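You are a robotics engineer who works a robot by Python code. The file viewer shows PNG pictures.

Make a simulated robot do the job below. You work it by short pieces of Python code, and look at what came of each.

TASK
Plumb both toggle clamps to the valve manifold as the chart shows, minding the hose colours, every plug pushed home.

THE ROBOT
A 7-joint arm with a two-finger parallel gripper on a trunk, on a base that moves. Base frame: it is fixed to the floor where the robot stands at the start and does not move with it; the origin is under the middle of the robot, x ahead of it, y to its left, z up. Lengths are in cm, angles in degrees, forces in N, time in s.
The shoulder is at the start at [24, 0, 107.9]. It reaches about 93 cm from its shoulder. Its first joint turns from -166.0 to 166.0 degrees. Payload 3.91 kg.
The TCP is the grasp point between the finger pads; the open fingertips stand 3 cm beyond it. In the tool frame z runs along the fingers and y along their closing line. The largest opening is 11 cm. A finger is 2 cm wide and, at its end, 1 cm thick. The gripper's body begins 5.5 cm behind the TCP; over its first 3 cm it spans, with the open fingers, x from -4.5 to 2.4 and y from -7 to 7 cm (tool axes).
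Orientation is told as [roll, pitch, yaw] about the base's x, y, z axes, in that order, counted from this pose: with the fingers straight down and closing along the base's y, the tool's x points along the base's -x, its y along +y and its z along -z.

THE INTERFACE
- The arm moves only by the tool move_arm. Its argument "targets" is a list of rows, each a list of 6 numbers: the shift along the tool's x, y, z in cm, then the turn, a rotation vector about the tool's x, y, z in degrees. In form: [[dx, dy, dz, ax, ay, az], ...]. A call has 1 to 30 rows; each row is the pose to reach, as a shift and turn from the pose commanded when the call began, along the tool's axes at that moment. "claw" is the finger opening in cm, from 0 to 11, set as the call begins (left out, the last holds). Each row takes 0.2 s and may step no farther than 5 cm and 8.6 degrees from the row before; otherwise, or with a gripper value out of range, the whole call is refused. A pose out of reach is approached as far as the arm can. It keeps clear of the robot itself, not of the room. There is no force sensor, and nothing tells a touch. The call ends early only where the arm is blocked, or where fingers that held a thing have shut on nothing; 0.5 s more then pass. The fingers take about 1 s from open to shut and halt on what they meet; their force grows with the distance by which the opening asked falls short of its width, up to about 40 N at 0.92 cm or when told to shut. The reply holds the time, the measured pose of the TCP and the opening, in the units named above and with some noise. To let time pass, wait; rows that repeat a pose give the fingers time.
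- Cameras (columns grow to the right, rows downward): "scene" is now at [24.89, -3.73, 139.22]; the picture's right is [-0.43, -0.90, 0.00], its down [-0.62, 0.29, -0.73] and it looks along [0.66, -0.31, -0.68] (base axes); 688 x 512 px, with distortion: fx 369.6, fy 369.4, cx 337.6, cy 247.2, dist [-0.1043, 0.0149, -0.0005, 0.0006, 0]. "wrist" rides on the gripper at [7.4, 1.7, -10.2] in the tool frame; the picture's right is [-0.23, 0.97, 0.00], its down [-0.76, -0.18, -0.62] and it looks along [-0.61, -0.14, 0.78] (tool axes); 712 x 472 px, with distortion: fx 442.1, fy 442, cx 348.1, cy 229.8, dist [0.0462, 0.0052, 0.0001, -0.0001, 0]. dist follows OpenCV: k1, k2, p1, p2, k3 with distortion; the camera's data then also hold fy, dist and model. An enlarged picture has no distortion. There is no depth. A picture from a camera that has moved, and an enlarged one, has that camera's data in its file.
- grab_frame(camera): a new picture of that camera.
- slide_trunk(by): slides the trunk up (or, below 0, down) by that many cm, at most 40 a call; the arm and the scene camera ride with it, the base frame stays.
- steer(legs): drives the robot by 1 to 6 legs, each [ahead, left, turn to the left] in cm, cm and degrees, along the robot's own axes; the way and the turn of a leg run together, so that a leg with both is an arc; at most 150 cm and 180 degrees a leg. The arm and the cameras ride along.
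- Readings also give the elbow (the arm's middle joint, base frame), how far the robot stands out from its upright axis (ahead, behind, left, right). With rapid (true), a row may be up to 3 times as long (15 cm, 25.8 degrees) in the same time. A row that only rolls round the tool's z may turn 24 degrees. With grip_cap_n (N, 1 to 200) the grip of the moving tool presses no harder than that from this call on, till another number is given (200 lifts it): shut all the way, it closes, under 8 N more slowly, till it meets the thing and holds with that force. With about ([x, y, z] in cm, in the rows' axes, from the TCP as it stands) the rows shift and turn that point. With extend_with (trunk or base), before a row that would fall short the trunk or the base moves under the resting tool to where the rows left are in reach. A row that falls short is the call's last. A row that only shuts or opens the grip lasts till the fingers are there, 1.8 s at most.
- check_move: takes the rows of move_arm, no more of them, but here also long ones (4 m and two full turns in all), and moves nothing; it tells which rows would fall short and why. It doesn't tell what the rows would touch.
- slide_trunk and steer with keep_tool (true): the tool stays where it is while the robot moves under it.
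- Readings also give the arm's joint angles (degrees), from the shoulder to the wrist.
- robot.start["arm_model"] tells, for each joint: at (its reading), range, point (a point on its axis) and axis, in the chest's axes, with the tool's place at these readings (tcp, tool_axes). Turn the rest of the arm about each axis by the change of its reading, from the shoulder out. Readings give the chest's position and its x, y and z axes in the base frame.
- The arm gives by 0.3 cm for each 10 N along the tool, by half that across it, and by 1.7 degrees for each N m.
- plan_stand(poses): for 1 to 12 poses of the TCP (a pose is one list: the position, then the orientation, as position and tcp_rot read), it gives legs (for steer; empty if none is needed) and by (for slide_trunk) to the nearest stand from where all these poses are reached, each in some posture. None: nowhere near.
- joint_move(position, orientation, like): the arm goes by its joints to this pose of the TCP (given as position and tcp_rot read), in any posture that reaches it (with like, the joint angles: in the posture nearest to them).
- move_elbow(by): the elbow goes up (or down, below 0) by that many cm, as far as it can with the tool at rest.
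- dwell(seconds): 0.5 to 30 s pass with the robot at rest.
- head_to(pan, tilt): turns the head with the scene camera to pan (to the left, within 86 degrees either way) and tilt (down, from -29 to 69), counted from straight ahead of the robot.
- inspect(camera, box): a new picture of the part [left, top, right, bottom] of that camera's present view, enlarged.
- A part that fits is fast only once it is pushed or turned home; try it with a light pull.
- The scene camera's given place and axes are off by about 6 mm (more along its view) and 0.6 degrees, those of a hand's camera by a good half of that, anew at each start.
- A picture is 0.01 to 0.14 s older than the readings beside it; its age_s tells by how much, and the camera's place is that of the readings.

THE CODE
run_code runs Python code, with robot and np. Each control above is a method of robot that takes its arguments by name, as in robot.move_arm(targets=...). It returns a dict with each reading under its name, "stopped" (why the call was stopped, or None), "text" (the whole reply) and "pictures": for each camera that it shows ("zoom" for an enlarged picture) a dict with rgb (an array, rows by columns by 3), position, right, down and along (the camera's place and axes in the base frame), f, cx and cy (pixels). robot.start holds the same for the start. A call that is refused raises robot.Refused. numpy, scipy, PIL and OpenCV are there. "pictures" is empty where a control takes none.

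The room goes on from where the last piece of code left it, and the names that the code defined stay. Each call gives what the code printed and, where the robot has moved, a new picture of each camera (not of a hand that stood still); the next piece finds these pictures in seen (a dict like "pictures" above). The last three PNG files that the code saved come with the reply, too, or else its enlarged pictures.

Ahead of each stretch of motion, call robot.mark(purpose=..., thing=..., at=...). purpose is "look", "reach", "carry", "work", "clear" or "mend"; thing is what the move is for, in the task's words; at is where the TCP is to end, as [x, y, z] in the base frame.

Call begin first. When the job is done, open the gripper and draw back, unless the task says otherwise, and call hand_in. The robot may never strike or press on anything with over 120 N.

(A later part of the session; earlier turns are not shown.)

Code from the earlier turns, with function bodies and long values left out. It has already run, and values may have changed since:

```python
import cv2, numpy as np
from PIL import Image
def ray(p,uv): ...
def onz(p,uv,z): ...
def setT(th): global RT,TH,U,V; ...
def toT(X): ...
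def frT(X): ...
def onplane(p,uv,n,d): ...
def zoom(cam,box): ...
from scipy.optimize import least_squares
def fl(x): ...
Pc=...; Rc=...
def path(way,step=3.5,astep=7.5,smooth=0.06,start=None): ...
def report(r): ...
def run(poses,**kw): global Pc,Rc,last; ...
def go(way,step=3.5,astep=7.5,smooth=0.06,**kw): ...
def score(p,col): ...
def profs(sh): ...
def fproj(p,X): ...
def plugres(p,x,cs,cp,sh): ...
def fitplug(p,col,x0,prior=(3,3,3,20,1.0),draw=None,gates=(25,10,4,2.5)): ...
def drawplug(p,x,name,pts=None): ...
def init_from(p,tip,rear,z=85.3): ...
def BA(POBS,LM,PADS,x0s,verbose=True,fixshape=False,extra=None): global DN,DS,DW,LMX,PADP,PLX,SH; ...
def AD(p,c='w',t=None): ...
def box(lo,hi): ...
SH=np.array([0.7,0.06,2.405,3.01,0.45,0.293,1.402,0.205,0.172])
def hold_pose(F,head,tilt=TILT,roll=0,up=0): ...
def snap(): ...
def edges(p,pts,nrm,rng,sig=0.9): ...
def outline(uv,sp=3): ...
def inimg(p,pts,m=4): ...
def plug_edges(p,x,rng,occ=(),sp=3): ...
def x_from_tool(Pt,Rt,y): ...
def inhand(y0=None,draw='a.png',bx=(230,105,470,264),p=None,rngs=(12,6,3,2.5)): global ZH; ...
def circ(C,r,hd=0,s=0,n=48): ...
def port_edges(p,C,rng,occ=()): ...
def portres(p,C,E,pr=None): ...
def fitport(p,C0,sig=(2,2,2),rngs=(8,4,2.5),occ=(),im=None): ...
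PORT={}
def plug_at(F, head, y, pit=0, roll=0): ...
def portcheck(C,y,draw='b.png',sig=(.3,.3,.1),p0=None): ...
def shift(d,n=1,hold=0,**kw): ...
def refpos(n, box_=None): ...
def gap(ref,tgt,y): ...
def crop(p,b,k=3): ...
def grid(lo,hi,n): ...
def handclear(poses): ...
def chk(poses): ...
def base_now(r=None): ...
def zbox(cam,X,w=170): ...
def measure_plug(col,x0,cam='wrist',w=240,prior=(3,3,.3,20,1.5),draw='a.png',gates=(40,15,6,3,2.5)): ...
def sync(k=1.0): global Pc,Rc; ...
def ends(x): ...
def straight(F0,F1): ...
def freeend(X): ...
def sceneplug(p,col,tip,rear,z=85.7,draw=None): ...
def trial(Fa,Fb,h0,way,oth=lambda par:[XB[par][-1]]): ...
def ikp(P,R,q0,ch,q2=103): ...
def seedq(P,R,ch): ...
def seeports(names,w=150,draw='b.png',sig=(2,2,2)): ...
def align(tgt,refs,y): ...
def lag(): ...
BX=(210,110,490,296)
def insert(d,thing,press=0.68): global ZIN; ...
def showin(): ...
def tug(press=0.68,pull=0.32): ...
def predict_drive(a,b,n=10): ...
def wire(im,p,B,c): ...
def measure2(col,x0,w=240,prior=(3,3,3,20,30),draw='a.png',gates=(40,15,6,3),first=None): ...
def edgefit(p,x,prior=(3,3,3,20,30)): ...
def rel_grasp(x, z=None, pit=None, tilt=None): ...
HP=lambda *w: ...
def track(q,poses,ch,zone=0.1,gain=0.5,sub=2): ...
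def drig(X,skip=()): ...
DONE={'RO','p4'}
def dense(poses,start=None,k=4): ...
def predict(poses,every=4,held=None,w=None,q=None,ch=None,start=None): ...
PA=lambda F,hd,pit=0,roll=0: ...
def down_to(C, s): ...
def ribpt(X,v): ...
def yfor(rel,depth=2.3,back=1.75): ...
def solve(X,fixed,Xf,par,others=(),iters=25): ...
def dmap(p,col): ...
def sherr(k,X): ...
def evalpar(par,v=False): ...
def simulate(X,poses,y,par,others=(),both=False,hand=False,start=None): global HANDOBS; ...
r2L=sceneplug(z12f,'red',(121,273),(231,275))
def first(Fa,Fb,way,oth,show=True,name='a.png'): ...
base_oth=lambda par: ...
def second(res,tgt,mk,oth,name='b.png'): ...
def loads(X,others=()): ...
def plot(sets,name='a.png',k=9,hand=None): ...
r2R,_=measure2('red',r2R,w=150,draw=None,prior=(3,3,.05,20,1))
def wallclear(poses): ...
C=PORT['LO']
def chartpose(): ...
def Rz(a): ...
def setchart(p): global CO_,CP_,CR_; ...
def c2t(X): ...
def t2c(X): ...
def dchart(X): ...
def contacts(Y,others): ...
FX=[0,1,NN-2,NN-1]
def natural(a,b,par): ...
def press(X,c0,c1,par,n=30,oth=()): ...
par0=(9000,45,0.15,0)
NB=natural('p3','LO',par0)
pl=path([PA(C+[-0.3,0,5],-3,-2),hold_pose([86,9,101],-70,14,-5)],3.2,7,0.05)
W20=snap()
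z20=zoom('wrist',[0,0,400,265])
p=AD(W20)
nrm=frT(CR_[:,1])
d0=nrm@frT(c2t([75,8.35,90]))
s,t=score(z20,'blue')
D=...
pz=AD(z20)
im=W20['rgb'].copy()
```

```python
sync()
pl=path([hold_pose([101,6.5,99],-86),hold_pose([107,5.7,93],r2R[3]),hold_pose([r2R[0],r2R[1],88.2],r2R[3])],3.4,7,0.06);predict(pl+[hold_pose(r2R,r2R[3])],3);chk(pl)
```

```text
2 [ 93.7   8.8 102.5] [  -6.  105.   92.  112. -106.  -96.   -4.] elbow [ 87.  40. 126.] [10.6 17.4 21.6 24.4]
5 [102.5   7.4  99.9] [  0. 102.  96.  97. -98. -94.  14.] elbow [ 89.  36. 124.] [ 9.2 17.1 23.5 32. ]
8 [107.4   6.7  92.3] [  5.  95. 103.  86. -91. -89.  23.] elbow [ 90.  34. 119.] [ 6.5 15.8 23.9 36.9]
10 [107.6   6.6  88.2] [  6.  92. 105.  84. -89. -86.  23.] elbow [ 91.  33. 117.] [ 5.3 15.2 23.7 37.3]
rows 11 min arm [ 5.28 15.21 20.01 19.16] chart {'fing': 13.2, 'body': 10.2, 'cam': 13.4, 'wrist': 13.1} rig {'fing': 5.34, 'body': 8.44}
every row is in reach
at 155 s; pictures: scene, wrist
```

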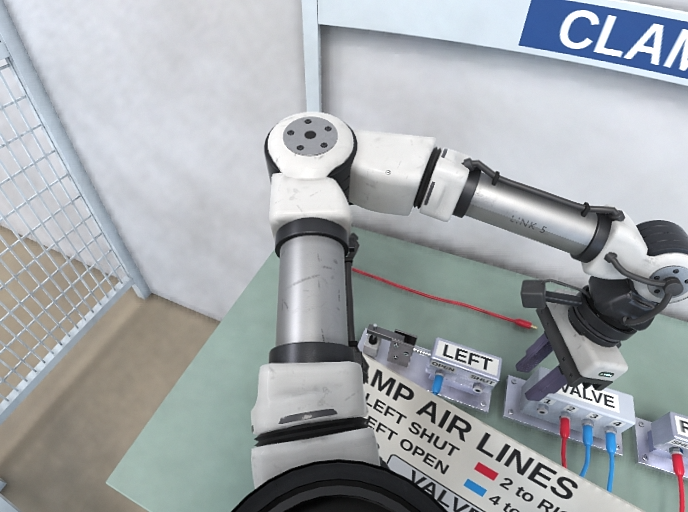

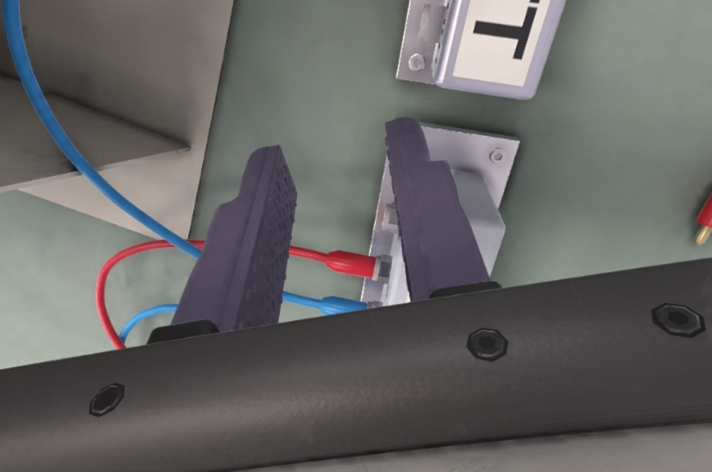

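```python
go([hold_pose([101,6.5,99],-86),hold_pose([r2R[0],r2R[1],94.5],r2R[3])],3.4,7,0.08)
last=robot.move_elbow(by=8);report(last);sync()
pl=path([hold_pose([r2R[0],r2R[1],87.7],r2R[3])],2.5);predict(pl+[hold_pose(r2R,r2R[3])],2)
run(pl)
xR,_=measure2('red',r2R)
```

```text
t 157.6 stopped None tcpT [107.51   6.55  97.  ] err [-0.08 -0.09 -0.04] [-0.3   0.3  -0.05] w 3.21
   q [4.8, 97.3, 97.8, 85.4, -93.4, -93.7, 24.2] elbowT [ 90.05  33.57 120.92] chest [ 45.78  22.37 117.03] clear [ 7.49 16.46 24.58 36.96]
t 158.5 stopped None tcpT [107.47   6.56  97.11] err [-0.13 -0.08  0.07] [-0.2   0.2  -0.08] w 3.21
   q [9.0, 111.2, 114.6, 85.5, -109.2, -79.7, 26.9] elbowT [ 89.04  31.11 128.66] chest [ 45.77  22.33 117.03] clear [11.39 21.22 26.64 36.91]
1 [107.5   6.6  93.7] [   9.  107.  115.   85. -105.  -79.   25.] elbow [ 90.  31. 126.] [10.  19.7 25.6 37.1]
3 [107.6   6.6  90.2] [  10.  104.  117.   84. -103.  -76.   25.] elbow [ 90.  31. 124.] [ 9.  18.8 25.1 37.2]
4 [107.6   6.6  88.2] [  11.  102.  118.   84. -101.  -75.   24.] elbow [ 90.  31. 123.] [ 8.4 18.3 24.8 37.3]
rows 5 min arm [ 8.44 18.32 24.83 36.95] chart {'fing': 31.0, 'body': 29.5, 'cam': 35.9, 'wrist': 32.0} rig {'fing': 9.83, 'body': 8.44}
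t 159.8 stopped None tcpT [107.74   6.67  90.01] err [ 0.14  0.03 -0.23] [-0.3   0.2  -0.08] w 3.21
   q [9.6, 103.0, 115.8, 84.2, -101.8, -77.2, 24.8] elbowT [ 89.99  31.21 123.62] chest [ 45.79  22.35 117.03] clear [ 8.77 18.5  25.   37.33]
colour [107.77   5.6   85.62 -90.69   0.92] edge [107.79   5.65  85.72 -90.87  -0.59] mad 0.15 
   in tool [-1.97  0.2   4.1   0.08 11.26] camTCP-cmd [ 0.03  0.11 -0.11]
at 160 s; pictures: scene, wrist, a.png
```

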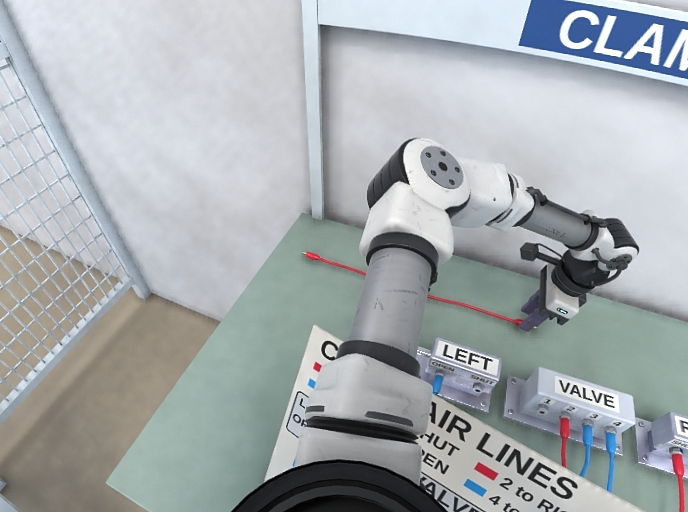

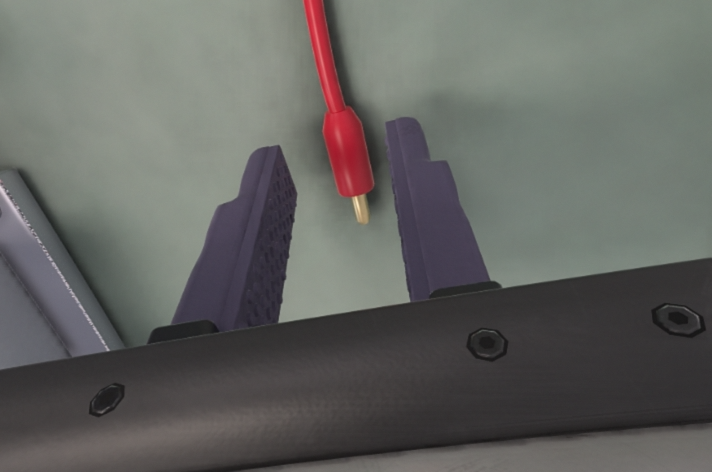

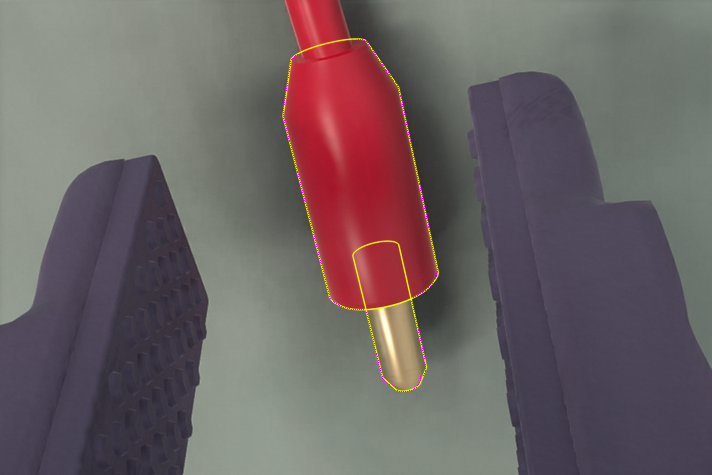

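```python
go([rel_grasp(xR,z=85.68,pit=0)],step=1.9)
xR,yR=measure2('red',xR,draw=None)
assert abs(yR[1])<0.3 and yR[2]<2.42
run([(Pc,Rc)],claw=0)
Y0=np.array([yR[0]-0.02,0,yR[2]+0.02,0,12.1]);H=Y0.copy();y=inhand(bx=BX);ZH0=ZH;sync()
# blue loop as it now stands (propped on the brace)
setchart([-30,0,0]);X=NB.copy()
for s in np.linspace(0,1,15):
    f=NB[10]+(np.array([70.7,5.6,93.5])-NB[10])*s;X=solve(X,FX+[10],np.vstack([X[FX],f]),par0,(),15)
XB2=X;print(XB2[::3]);CNOW=np.array([-4.9,-2.15,-12]);setchart(CNOW)
PARS=[(9000,45,0.45,0),(10000,25,0.8,0),(10000,30,1.0,0),(7000,35,0.7,0)]
oth2=lambda par:[XB2]
C=PORT['p1']
wR=[PA([107.5,6,96],-88),PA([96,4.5,99],-70,-3,-3),PA(C+[-1.2,0.5,6.5],-42,-5,-3)];wRd=[PA(C+[-2.3,0.3,3],-16,-4),PA(C+[-2.2,0,0.8],-3,-1),PA(C+[-1.88,0,0],0)]
pl=path(wR+wRd,2.4,5,0.03);predict(pl,4,held=H);chk(pl)
resR=first(xR,r2L,wR+wRd+[PA(C,0)],oth2,name='b.png')
```

```text
t 160.7 stopped None tcpT [107.9    6.59  88.3 ] err [ 0.12 -0.06 -0.05] [-0.3   0.2   0.01] w 3.21
   q [10.1, 101.1, 116.5, 83.0, -100.3, -76.4, 24.8] elbowT [ 90.64  31.09 122.4 ] chest [ 45.8   22.35 117.03] clear [ 8.15 18.   24.84 37.67]
colour [107.83   5.54  85.69 -90.68   1.17] edge [107.85   5.6   85.8  -91.02  -0.75] mad 0.09 
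   in tool [-1.6  -0.01  2.3  -0.03 11.13] camTCP-cmd [0.11 0.03 0.02]
t 161.4 stopped None tcpT [107.9    6.6   88.29] err [ 0.12 -0.05 -0.06] [-0.3   0.2   0.01] w 1.23
   q [10.1, 101.1, 116.5, 83.1, -100.3, -76.4, 24.8] elbowT [ 90.46  30.9  122.46] chest [ 45.81  22.35 117.03] clear [ 8.14 18.   24.84 37.62]
plug [107.94   5.59  85.87 -89.22   3.86] in tool [-1.6   0.07  2.22  1.81 15.73] mad 0.35 103 17 sd [0.03 0.02 0.08 0.84 4.77]
[[87.45 -2.75 90.46]
 [80.48 -2.63 90.78]
 [75.   -0.75 92.01]
 [71.4   3.75 93.28]
 [69.85  9.49 93.53]
 [70.84 15.26 92.72]
 [74.82 19.44 91.5 ]
 [80.47 21.12 90.66]
 [87.45 21.3  90.46]]
3 [107.5   7.   96.4] [   8.  108.  112.   86. -106.  -82.   24.] elbow [ 89.  32. 127.] [10.5 20.  26.  36.9]
7 [100.1   6.1 100.5] [   3.  109.  102.   97. -109.  -90.    4.] elbow [ 89.  34. 128.] [11.1 20.  25.  31. ]
11 [ 91.9   5.5 100.9] [   1.  108.   98.  108. -114.  -91.  -23.] elbow [ 88.  36. 128.] [11.2 19.4 23.  24.4]
15 [85.8  5.6 99.3] [  -2.  108.   98.  118. -117.  -84.  -47.] elbow [ 88.  37. 128.] [11.3 19.  21.  19. ]
19 [84.6  5.1 96.8] [  -2.  108.  102.  120. -116.  -77.  -66.] elbow [ 88.  38. 127.] [11.2 18.8 19.8 18. ]
23 [84.4  4.5 93.6] [  -2.  108.  106.  123. -111.  -67.  -86.] elbow [ 88.  38. 127.] [11.1 18.4 18.1 17.7]
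24 [84.5  4.5 93.1] [  -2.  108.  107.  123. -110.  -66.  -89.] elbow [ 88.  38. 127.] [11.  18.4 17.9 17.7]
rows 25 min arm [ 8.49 18.21 17.93 17.69] chart {'fing': 10.5, 'body': 13.2, 'cam': 7.5, 'wrist': 12.7} rig {'fing': 1.13, 'body': 4.15, 'plug': 0.48}
every row is in reach
(9000, 45, 0.45, 0) [102.86  41.14  85.71  54.62 -24.23] max load 0.0
(10000, 25, 0.8, 0) [104.02  36.69  87.1   37.61 -28.  ] max load 0.0
(10000, 30, 1.0, 0) [101.95  40.53  87.28  47.82 -28.55] max load 0.0
(7000, 35, 0.7, 0) [103.11  42.42  85.63  56.55 -19.67] max load 0.0
at 161 s; pictures: scene, wrist, a.png, b.png
```

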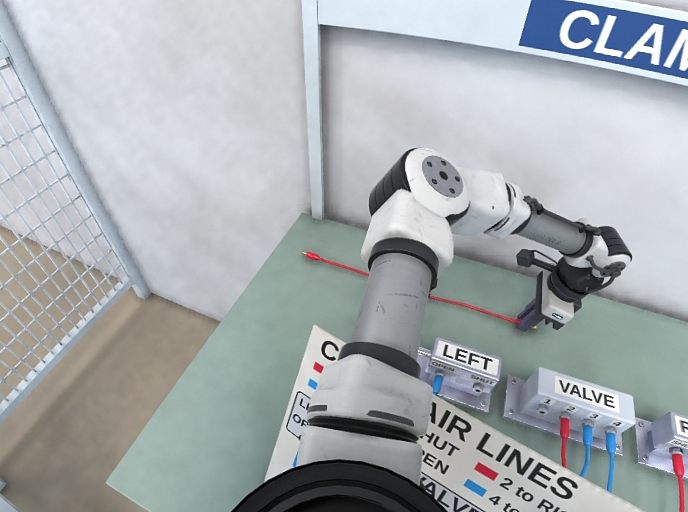

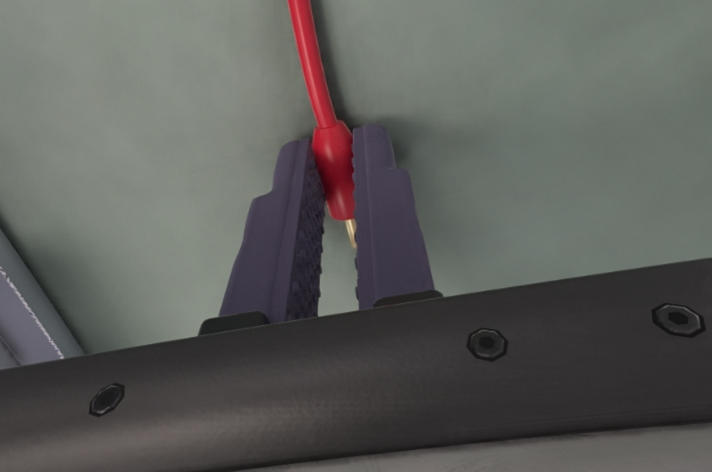

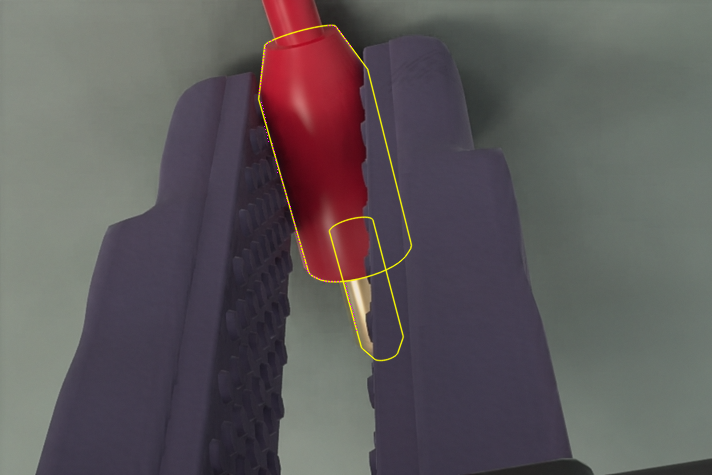

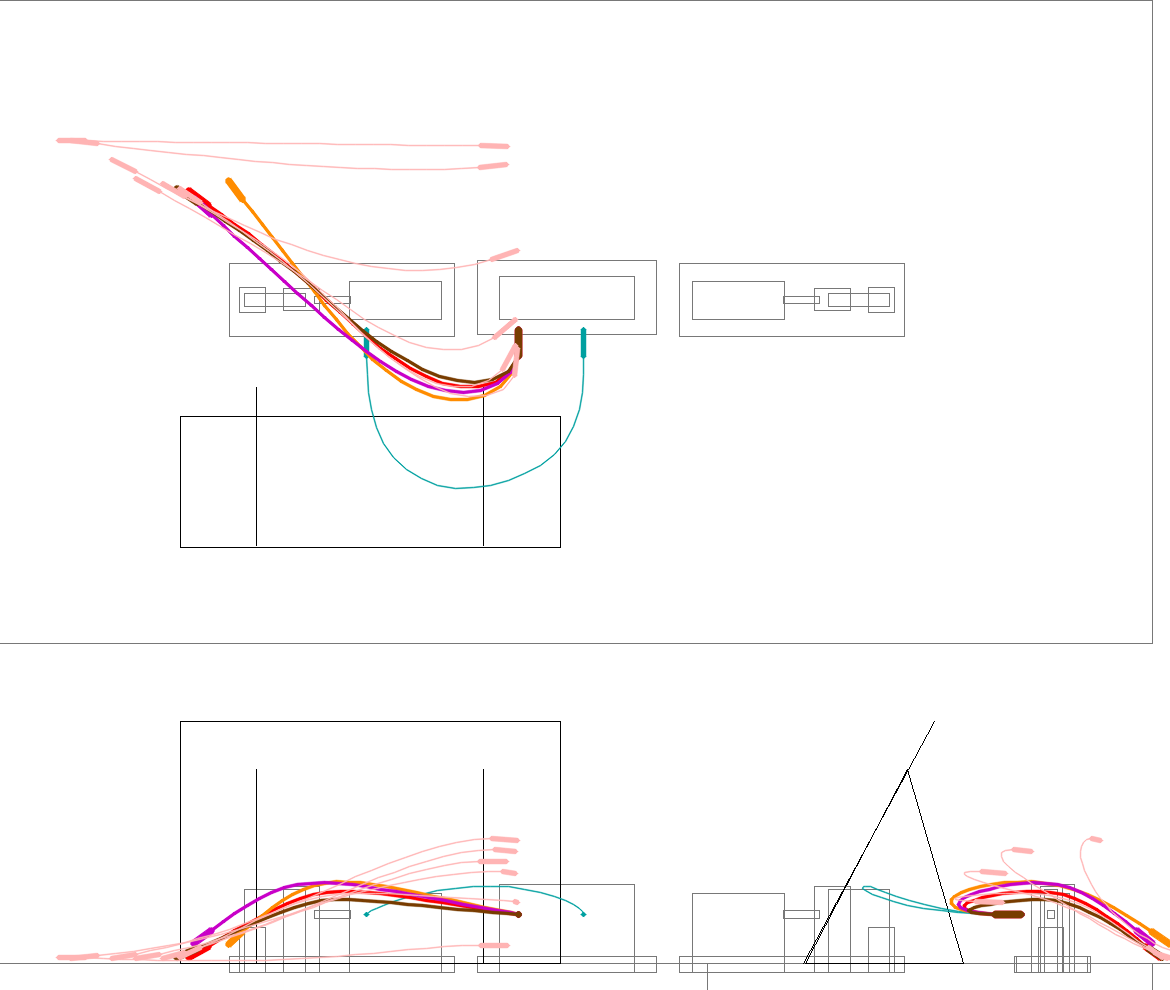

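```python
robot.mark(purpose='carry',thing='red hose plug to valve port 1',at=fl(wRd[-1][0]))
wRd[-1]=PA(C+[-2.0,0,0],0)
run(path(wR+wRd,2.4,5,0.03))
y=inhand(bx=BX,draw='b.png');Cn,tip=portcheck(C,H,draw='a.png',sig=(.3,.3,.03))
z=zbox('wrist',PORT['LS'],130);im=z['rgb'].copy();print('LS',fitport(AD(z),PORT['LS'],rngs=(25,10,4,2.5),im=im)[::2]);Image.fromarray(im).save('c.png')
```

```text
t 166.7 stopped None tcpT [84.19  4.33 92.97] err [-0.17 -0.12 -0.09] [ 0.1  -0.3   0.08] w 1.23
   q [-2.7, 106.0, 105.6, 123.8, -108.2, -67.9, -90.5] elbowT [ 88.16  37.9  125.86] chest [ 45.81  22.35 117.03] clear [10.5  17.68 17.68 17.46]
plug [85.33  4.33 90.52  0.99  6.82] in tool [-1.72  0.    2.4   1.06 18.66] mad 0.58 103 23 sd [0.04 0.02 0.1  1.12 6.84]
port [87.62  4.36 90.46] mad 0.44 [0, 28] tip [86.65  4.33 90.63] port-tip [ 0.98  0.03 -0.17] port-front [ 2.38  0.03 -0.16] camTCP-cmd [-0.22 -0.12  0.16]
LS (array([88.38, 15.91, 88.88]), np.float64(0.7834141406421367))
at 167 s; pictures: scene, wrist, b.png, a.png, c.png
```

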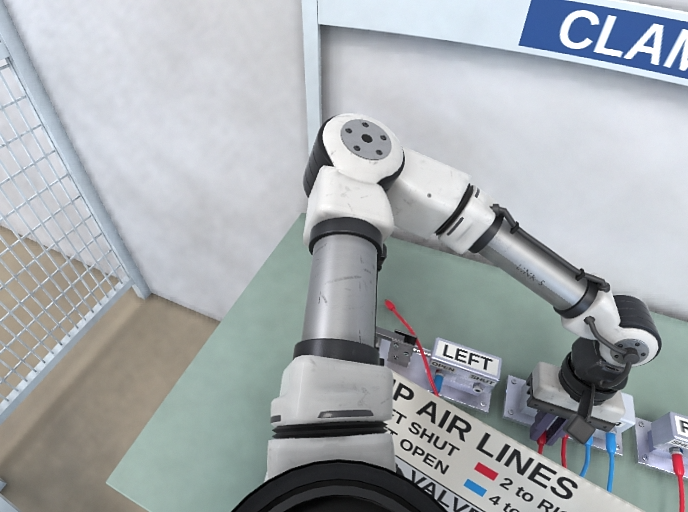

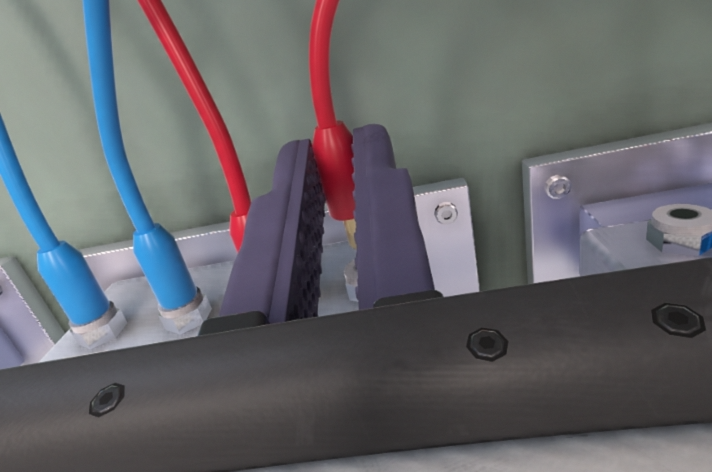

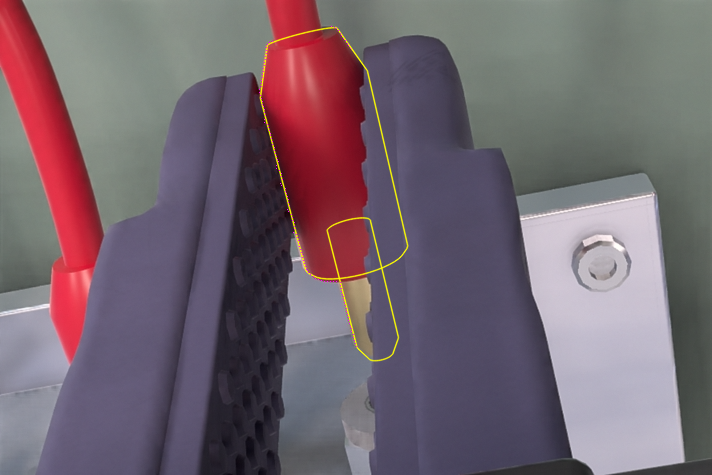

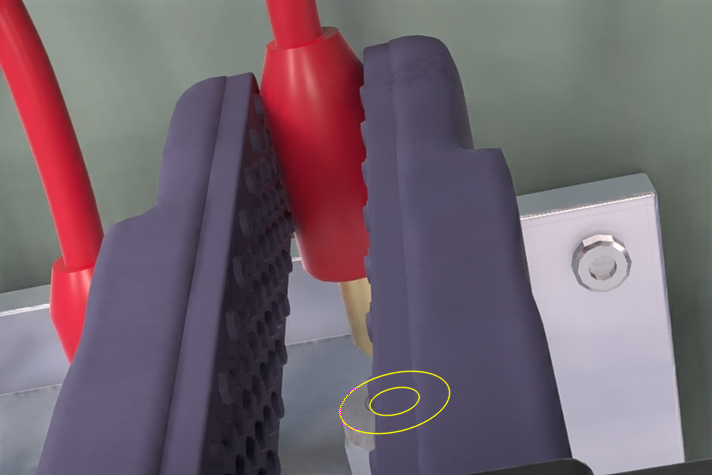

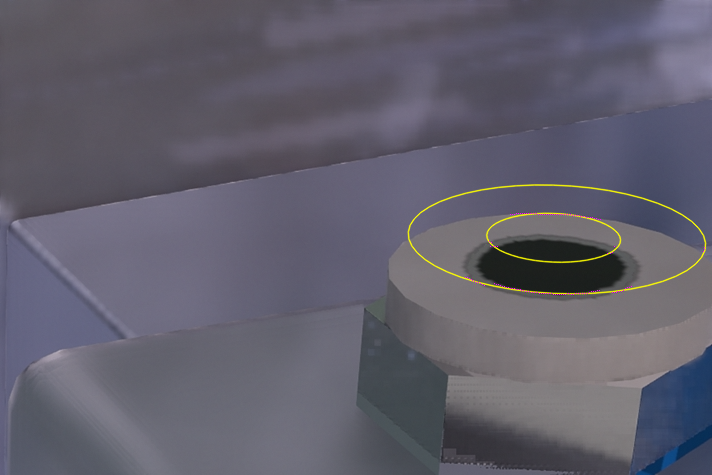

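```python
def joint_offset(ports,plugs,d0):
    obs=[]
    for n in ports:
        z=AD(zbox('wrist',PORT[n]+d0,130));C_,E,e=fitport(z,PORT[n]+d0,sig=(1,1,.1),rngs=(14,7,3,2.5));obs.append(('o',n,z,E));print(n,C_-PORT[n],e)
    for n,col in plugs:
        z=AD(zbox('wrist',PORT[n]+d0-[1.3,0,0],220));x=fitplug(z,col,np.r_[PORT[n]+d0,0,0],prior=(1,1,1,2,1),gates=(15,6,3))[0];cs=plug_edges(z,x,3,sp=2)[0];obs.append(('p',n,z,cs));print(n,x[:3]-PORT[n],x[3:])
    def f(d): return np.concatenate([portres(z,PORT[n]+d,E)*0.6 if k=='o' else plugres(z,np.r_[PORT[n]+d,0,0],E,[],SH) for k,n,z,E in obs])
    s=least_squares(f,np.array(d0,float),loss='soft_l1');print('joint',s.x,np.median(np.abs(s.fun)));return s.x
d0=toT(onz(AD(z),(552,272),90.46))-PORT['LS'];print(d0)
dj=joint_offset(['LS'],[('p3','blue'),('p4','blue')],d0)
y=inhand(bx=BX,draw=None);Cn,tip=portcheck(C+dj,H,draw='a.png',sig=(.1,.3,.03));print('joint port-tip',C+dj-tip)
```

```text
[0.23 0.03 0.  ]
LS [ 0.16 -0.06  0.12] 0.2976977143356123
p3 [ 0.23 -0.24 -0.11] [0.72 1.05]
p4 [ 0.15 -0.25 -0.03] [0.49 0.44]
joint [ 0.15 -0.08  0.14] 0.5762133248424504
plug [85.34  4.34 90.53  0.85  5.99] in tool [-1.72  0.    2.39  0.93 17.83] mad 0.59 103 23 sd [0.04 0.02 0.09 1.22 7.38]
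port [87.55  4.38 90.6 ] mad 0.62 [0, 28] tip [86.65  4.33 90.63] port-tip [ 0.89  0.05 -0.03] port-front [ 2.29  0.04 -0.02] camTCP-cmd [-0.21 -0.12  0.16]
joint port-tip [ 0.94  0.04 -0.03]
at 167 s; pictures: a.png
```

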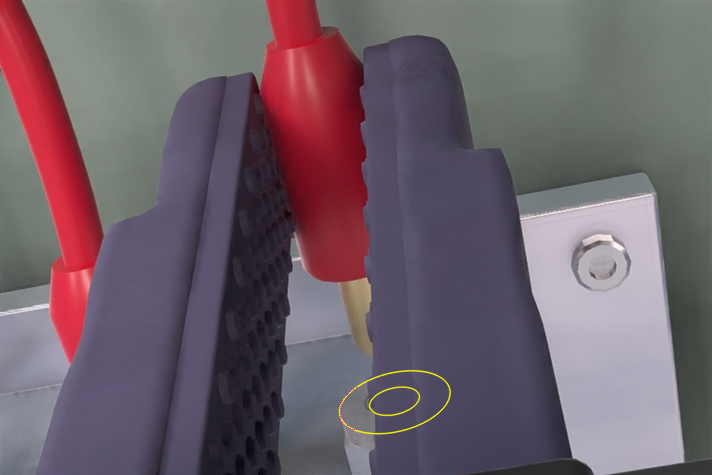

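```python
insert([0.9,0.05,-0.01],'red hose plug into valve port 1')
```

```text
t 168.3 stopped None tcpT [85.74  4.44 92.98] err [-0.16 -0.06 -0.07] [ 0.  -0.2  0.1] w 1.23
   q [-2.9, 105.4, 105.4, 121.4, -108.6, -69.1, -88.0] elbowT [ 87.91  38.15 125.77] chest [ 45.76  22.36 117.04] clear [10.33 17.47 18.49 18.86]
lag half [-0.05  0.03 -0.04]
t 169.3 stopped None tcpT [86.44  4.44 93.19] err [-0.89 -0.06  0.14] [ 0.1   0.7  -0.12] w 1.23
   q [-2.6, 105.3, 105.9, 119.3, -110.1, -69.5, -85.7] elbowT [ 87.95  38.12 125.66] chest [ 45.67  22.27 116.97] clear [10.24 17.41 18.93 19.92]
lag home [-0.67  0.1   0.04]
at 169 s; pictures: scene, wrist, a.png
```

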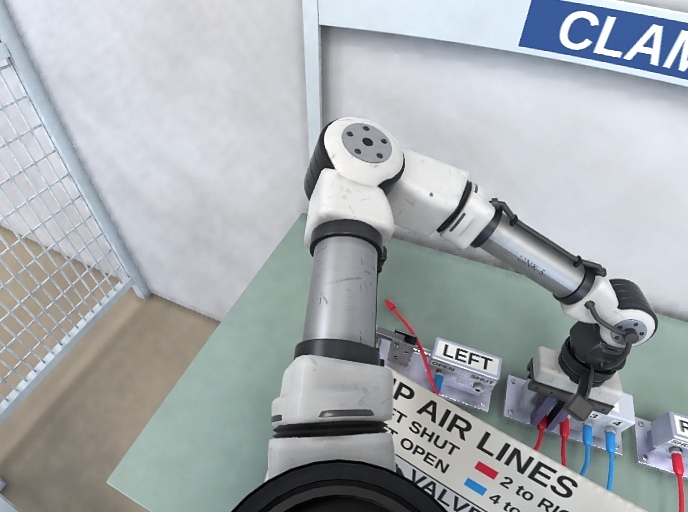

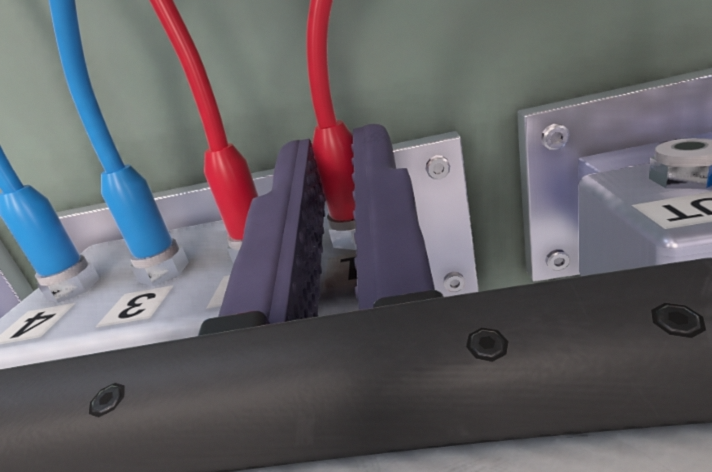

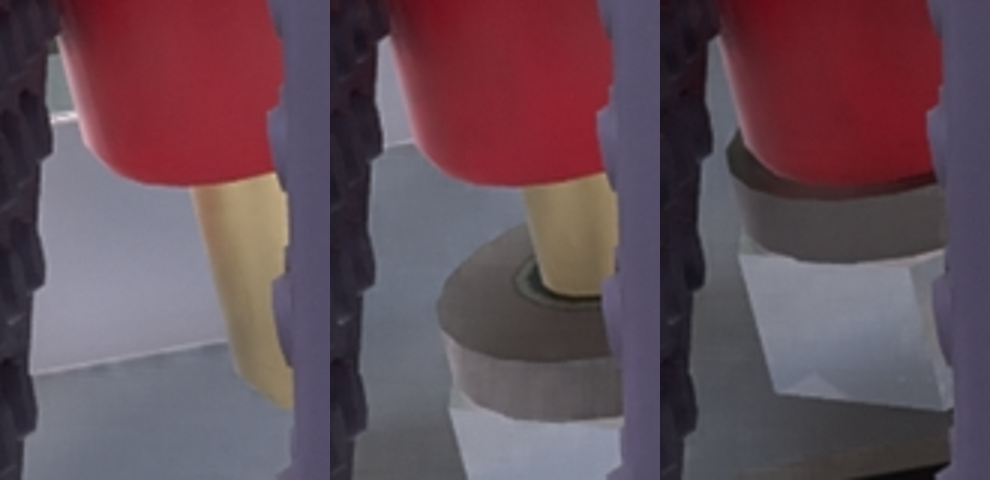

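```python
tug(press=0.72,pull=0.32)
z21=zoom('scene',[335,265,450,351]);Image.fromarray(z21['rgb']).save('b.png')
```

```text
t 170.2 stopped None tcpT [86.39  4.43 93.16] err [ 0.1  -0.07  0.11] [ 0.2  -0.4   0.06] w 1.23
   q [-2.7, 105.7, 105.7, 120.4, -108.9, -69.0, -87.2] elbowT [ 87.82  38.   125.58] chest [ 45.92  22.38 116.99] clear [10.32 17.67 18.92 19.6 ]
lag pull [ 0.09 -0.05  0.09]
at 170 s; pictures: scene, wrist, a.png, b.png
```

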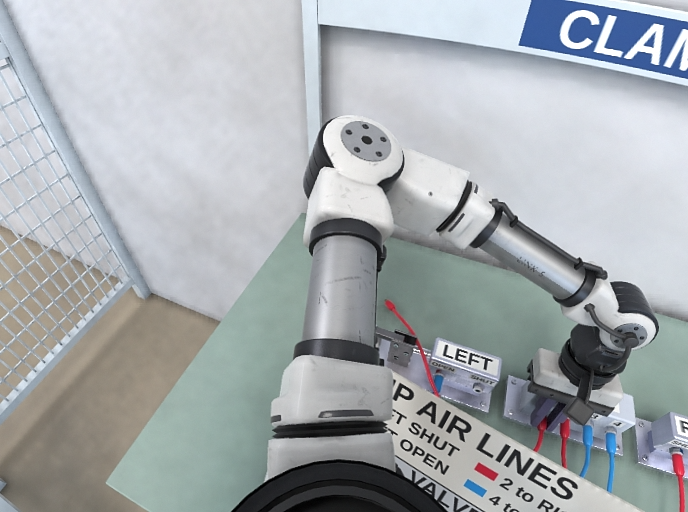

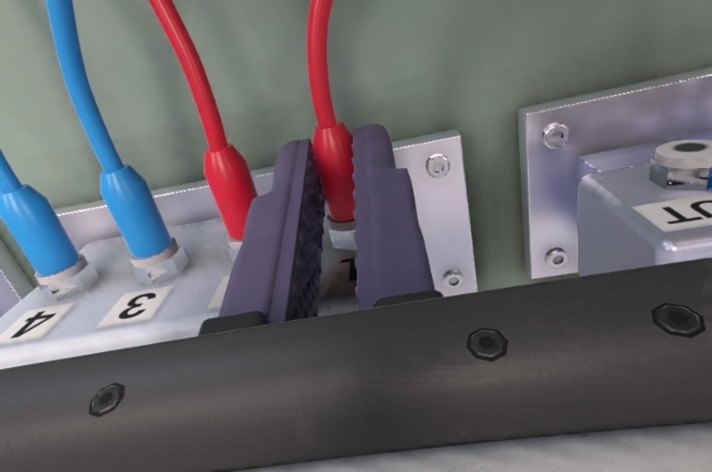

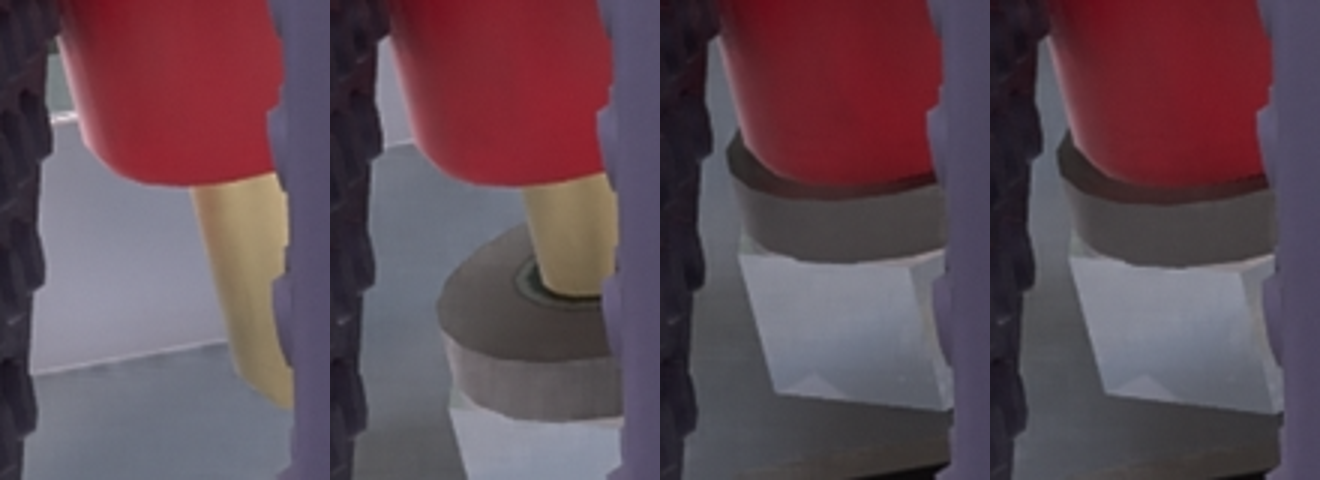

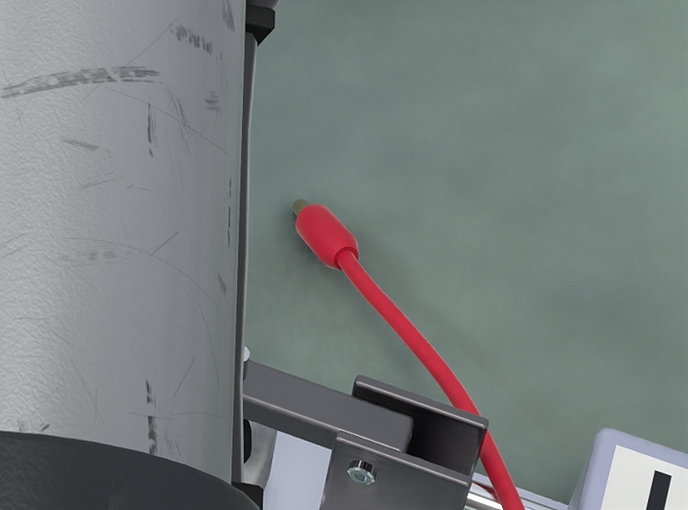

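```python
DONE.add('p1')
robot.mark(purpose='clear',thing='red hose plug in valve port 1',at=fl(Pc+frT([0,0,7])))
run([(Pc+U*0.29,Rc)],claw=2.6)
Image.fromarray(zoom('wrist',BX)['rgb']).save('a.png');sync()
z21=zoom('scene',[335,265,450,351]);p=AD(z21,'s')
x0=np.r_[toT(onz(p,(314,222),85.85)),38,-28];xL=fitplug(p,'red',x0,prior=(3,3,.1,20,20),gates=(15,8,4,2.5))[0];xL=edgefit(p,xL,(3,3,.1,20,20));print(xL);drawplug(p,xL,'b.png')
yy=yfor(6,2.4,1.65);Pg,Rg=plug_at(xL[:3],xL[3],yy,xL[4])
pl=path([PA(C+[-0.1,0,4.5],0,-3),PA(C+[5,8,10],10,-10),(Pg+frT([-1,-5,11]),Rg),(Pg-Rg[:,2]*3.5,Rg)],3.4,6,0.04);predict(pl+[(Pg,Rg)],3);chk(pl);print(wallclear(pl))
```

```text
t 170.9 stopped None tcpT [86.5   4.38 93.1 ] err [-0.08 -0.12  0.05] [ 0.2  -0.4   0.06] w 2.64
   q [-2.6, 105.7, 105.7, 120.1, -108.9, -69.1, -87.1] elbowT [ 88.21  37.95 125.77] chest [ 45.9   22.36 117.  ] clear [10.33 17.69 19.   19.74]
[102.34  34.16  85.84  38.06 -28.03]
2 [88.4  7.3 99.6] [ -10.  108.   98.  117. -121.  -77.  -81.] elbow [ 86.  42. 128.] [11.8 18.2 20.3 21.3]
5 [ 93.1  14.7 102.7] [ -21.  107.   95.  110. -128.  -85.  -75.] elbow [ 83.  47. 127.] [12.6 18.1 19.5 25.6]
8 [ 97.8  22.9 100.9] [ -28.  103.   99.  100. -130.  -87.  -71.] elbow [ 80.  51. 125.] [12.5 17.6 18.7 28.4]
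11 [101.8  30.6  97.6] [ -31.   99.  103.   87. -131.  -91.  -66.] elbow [ 79.  53. 122.] [11.7 17.4 19.4 30.9]
14 [103.8  35.3  91.5] [ -30.   93.  107.   78. -127.  -92.  -58.] elbow [ 80.  53. 118.] [ 9.9 16.  19.7 33.9]
15 [102.2  34.1  88.6] [ -31.   91.  109.   81. -125.  -88.  -59.] elbow [ 79.  53. 117.] [ 9.8 15.8 18.8 33.3]
rows 16 min arm [ 9.84 15.79 18.71 19.52] chart {'fing': 12.6, 'body': 15.2, 'cam': 9.3, 'wrist': 14.7} rig {'fing': 0.36, 'body': 4.55}
every row is in reach
4.7
at 171 s; pictures: scene, wrist, a.png, b.png
```

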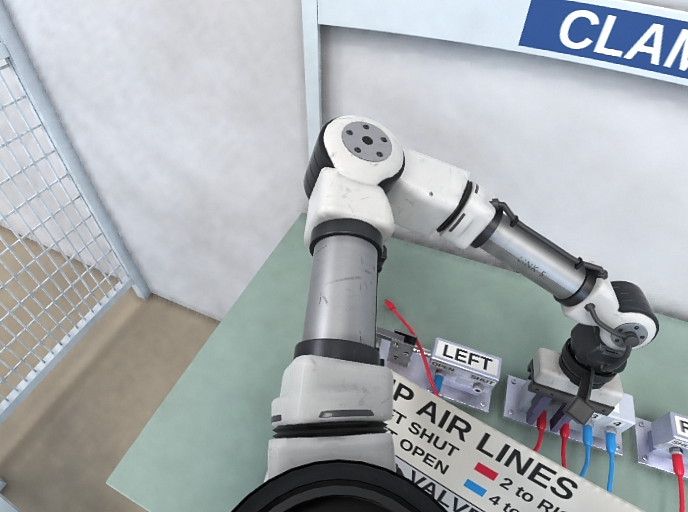

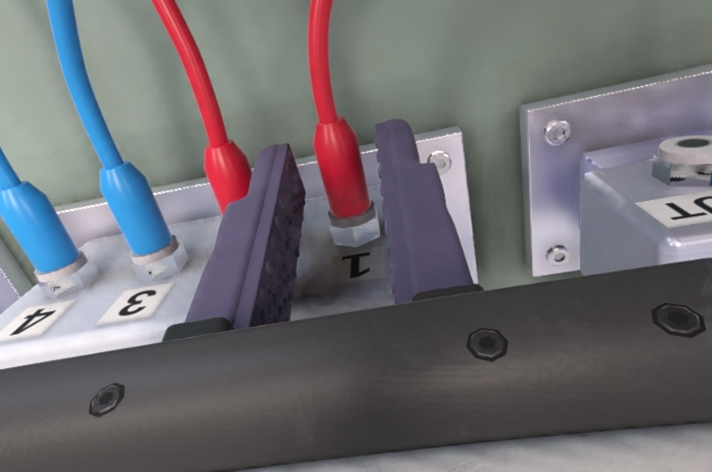

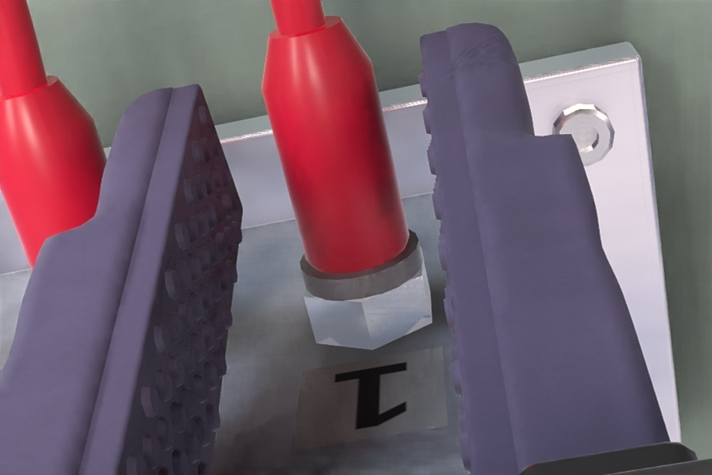

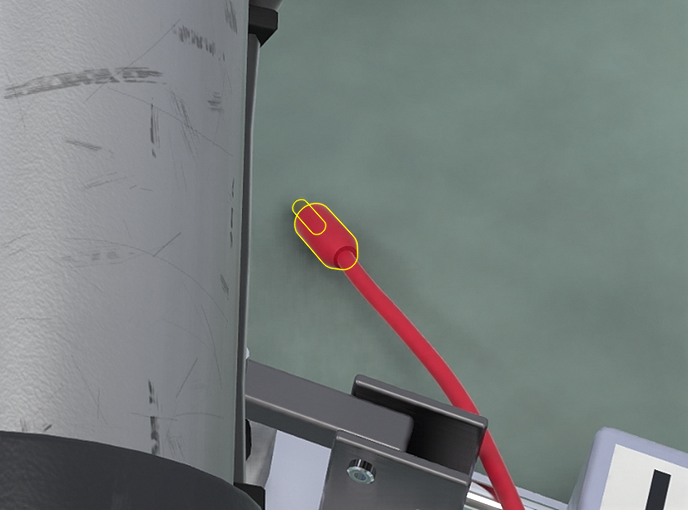

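```python
import inspect as _i
print(len(pl), xL, yy)
print(toT(Pc), toT(Pg))
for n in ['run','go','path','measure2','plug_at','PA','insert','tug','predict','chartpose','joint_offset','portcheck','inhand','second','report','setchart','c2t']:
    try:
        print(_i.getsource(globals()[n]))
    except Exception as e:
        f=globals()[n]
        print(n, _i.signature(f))
```

```text
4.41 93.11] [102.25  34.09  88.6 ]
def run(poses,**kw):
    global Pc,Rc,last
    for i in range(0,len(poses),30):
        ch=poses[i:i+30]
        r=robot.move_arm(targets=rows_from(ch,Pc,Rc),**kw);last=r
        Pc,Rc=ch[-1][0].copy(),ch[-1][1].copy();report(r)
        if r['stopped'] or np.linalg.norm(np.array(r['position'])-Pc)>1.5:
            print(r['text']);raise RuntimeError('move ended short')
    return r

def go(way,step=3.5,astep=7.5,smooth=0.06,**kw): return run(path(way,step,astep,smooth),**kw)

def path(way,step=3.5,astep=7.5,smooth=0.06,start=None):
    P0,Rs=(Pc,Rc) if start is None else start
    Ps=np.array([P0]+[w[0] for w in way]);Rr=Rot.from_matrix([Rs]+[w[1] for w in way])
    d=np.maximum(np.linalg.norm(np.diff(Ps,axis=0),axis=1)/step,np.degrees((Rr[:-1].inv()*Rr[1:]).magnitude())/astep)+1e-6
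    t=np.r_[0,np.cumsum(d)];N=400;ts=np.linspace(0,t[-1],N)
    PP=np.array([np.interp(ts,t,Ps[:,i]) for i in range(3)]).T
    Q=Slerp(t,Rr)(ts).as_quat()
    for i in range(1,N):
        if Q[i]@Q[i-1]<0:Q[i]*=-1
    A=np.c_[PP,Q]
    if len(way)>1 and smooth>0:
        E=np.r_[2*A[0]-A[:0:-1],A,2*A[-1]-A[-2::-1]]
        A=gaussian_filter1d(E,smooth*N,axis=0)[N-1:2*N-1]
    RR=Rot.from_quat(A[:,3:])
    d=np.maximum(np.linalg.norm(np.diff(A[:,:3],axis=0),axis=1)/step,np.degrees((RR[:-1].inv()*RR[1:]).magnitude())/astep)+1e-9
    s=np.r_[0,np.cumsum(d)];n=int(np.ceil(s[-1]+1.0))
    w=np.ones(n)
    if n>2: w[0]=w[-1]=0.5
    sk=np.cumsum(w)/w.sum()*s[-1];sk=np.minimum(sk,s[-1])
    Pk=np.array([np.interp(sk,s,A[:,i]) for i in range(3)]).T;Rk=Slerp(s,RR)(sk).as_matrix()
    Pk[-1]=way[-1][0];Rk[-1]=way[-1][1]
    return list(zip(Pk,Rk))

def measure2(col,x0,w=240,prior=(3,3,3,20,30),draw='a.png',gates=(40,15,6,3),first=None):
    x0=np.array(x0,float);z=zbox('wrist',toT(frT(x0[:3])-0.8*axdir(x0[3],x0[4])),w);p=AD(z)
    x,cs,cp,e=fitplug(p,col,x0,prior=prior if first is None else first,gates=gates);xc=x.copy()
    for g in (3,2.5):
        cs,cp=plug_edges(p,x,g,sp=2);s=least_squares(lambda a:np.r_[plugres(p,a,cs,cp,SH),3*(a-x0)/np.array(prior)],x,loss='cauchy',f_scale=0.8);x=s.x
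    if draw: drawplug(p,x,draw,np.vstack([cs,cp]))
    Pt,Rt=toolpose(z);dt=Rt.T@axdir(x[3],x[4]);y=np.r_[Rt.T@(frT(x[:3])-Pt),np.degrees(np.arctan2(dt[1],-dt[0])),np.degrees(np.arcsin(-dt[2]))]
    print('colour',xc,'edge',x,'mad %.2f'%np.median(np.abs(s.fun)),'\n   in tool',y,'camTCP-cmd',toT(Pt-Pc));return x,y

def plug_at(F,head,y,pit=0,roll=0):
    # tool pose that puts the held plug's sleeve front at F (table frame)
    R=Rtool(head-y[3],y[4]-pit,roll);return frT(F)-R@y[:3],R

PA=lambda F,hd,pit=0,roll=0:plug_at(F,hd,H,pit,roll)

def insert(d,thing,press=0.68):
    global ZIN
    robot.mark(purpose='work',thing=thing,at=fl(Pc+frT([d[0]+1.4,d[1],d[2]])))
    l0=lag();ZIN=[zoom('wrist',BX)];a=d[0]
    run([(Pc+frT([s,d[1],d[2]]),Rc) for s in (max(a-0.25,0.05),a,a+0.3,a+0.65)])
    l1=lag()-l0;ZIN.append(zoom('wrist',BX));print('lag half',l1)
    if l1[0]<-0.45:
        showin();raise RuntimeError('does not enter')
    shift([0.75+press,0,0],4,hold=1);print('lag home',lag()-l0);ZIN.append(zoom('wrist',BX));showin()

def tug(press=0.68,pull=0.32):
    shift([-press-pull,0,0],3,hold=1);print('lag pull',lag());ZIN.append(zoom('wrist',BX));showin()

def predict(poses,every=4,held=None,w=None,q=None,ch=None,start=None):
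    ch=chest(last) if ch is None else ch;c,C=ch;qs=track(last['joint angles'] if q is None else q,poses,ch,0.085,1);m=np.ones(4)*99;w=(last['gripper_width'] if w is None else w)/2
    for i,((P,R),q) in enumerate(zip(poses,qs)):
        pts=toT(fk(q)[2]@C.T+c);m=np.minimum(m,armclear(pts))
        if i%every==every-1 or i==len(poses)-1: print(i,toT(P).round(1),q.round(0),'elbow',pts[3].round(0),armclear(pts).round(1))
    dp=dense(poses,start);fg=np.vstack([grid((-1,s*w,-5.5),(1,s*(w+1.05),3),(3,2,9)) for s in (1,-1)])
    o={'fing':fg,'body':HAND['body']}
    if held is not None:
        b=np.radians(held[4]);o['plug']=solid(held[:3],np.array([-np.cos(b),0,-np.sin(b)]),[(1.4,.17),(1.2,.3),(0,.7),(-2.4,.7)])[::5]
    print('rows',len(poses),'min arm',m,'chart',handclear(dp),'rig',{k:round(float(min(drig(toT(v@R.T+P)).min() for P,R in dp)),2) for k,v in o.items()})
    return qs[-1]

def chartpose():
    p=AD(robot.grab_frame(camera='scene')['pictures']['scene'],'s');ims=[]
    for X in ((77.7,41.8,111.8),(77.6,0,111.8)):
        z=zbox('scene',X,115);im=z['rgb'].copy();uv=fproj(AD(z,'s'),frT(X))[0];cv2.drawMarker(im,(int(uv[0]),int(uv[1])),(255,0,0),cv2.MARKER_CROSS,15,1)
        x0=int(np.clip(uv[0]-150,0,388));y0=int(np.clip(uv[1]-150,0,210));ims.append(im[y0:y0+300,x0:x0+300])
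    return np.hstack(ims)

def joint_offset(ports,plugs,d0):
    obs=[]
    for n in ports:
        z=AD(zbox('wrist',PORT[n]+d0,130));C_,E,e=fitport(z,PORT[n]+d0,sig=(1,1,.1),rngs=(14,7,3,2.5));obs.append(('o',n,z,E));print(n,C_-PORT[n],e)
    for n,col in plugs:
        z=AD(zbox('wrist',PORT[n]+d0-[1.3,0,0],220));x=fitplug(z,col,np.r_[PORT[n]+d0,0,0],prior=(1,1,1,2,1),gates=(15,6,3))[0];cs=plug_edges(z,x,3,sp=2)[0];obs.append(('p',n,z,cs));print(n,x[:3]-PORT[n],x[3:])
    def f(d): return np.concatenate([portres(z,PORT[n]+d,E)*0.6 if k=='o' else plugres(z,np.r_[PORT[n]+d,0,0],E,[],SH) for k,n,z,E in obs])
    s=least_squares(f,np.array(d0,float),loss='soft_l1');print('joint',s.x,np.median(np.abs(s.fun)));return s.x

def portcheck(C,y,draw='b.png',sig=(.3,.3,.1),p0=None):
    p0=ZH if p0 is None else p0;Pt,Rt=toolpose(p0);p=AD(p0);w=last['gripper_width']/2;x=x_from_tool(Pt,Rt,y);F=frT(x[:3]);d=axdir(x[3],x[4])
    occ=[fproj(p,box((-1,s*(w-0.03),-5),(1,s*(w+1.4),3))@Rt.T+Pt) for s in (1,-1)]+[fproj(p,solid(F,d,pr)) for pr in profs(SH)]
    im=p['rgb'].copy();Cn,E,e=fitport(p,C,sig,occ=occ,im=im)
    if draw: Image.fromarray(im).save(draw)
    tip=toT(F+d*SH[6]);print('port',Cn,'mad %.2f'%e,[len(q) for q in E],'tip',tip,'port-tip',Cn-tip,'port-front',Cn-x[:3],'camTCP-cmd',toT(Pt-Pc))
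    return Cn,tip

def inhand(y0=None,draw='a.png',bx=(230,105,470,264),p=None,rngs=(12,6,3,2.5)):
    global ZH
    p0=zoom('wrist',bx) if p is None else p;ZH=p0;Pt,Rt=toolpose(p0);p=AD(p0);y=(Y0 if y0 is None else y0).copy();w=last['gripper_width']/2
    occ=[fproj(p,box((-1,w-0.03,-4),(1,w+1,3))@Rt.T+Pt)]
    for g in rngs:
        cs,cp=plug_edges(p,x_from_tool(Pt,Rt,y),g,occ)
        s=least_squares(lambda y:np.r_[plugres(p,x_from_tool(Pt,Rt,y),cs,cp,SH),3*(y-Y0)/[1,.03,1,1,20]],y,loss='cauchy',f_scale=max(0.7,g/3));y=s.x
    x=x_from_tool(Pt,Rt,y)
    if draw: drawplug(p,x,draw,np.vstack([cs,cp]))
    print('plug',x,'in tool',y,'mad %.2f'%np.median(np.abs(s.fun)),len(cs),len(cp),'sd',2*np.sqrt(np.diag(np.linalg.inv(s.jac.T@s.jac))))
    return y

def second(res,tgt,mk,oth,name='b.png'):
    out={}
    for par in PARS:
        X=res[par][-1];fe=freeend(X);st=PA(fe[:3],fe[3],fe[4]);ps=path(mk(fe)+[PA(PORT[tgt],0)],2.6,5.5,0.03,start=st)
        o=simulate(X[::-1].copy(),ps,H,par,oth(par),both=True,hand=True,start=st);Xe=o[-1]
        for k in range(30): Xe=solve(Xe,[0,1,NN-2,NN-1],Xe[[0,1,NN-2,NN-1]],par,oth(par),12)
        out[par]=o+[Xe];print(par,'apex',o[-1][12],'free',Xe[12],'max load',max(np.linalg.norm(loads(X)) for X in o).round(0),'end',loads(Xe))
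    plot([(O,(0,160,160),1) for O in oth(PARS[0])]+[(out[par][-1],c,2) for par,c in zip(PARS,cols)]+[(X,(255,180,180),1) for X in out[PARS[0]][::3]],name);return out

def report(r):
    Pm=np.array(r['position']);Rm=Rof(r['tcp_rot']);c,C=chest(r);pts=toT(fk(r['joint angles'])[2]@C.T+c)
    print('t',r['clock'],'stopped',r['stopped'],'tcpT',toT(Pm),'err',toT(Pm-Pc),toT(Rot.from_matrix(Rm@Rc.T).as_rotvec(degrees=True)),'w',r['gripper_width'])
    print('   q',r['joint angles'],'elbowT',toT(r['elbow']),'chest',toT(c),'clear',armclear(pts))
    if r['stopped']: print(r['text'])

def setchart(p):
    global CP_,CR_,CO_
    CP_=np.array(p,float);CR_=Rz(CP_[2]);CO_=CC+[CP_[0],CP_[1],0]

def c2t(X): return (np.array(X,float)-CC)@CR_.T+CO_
at 171 s; pictures: none, as the robot has not moved
```

```python
robot.mark(purpose='reach',thing='red hose plug for LEFT SHUT',at=fl(Pg))
run(pl)
xL,_=measure2('red',xL)
```

```text
t 174.3 stopped None tcpT [103.68  35.21  91.32] err [-0.11 -0.08 -0.19] [-0.04  0.45  0.17] w 2.64
   q [-29.8, 93.6, 107.7, 77.3, -127.2, -91.8, -57.5] elbowT [ 79.48  52.76 117.71] chest [ 45.81  22.35 116.73] clear [ 9.79 15.8  19.61 33.97]
colour [102.4   33.96  85.74  38.49 -26.26] edge [102.4   33.97  85.79  38.44 -26.72] mad 0.42 
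   in tool [-1.72 -0.14  5.49  0.12  7.56] camTCP-cmd [-0.14 -0.22 -0.21]
at 174 s; pictures: scene, wrist, a.png
```

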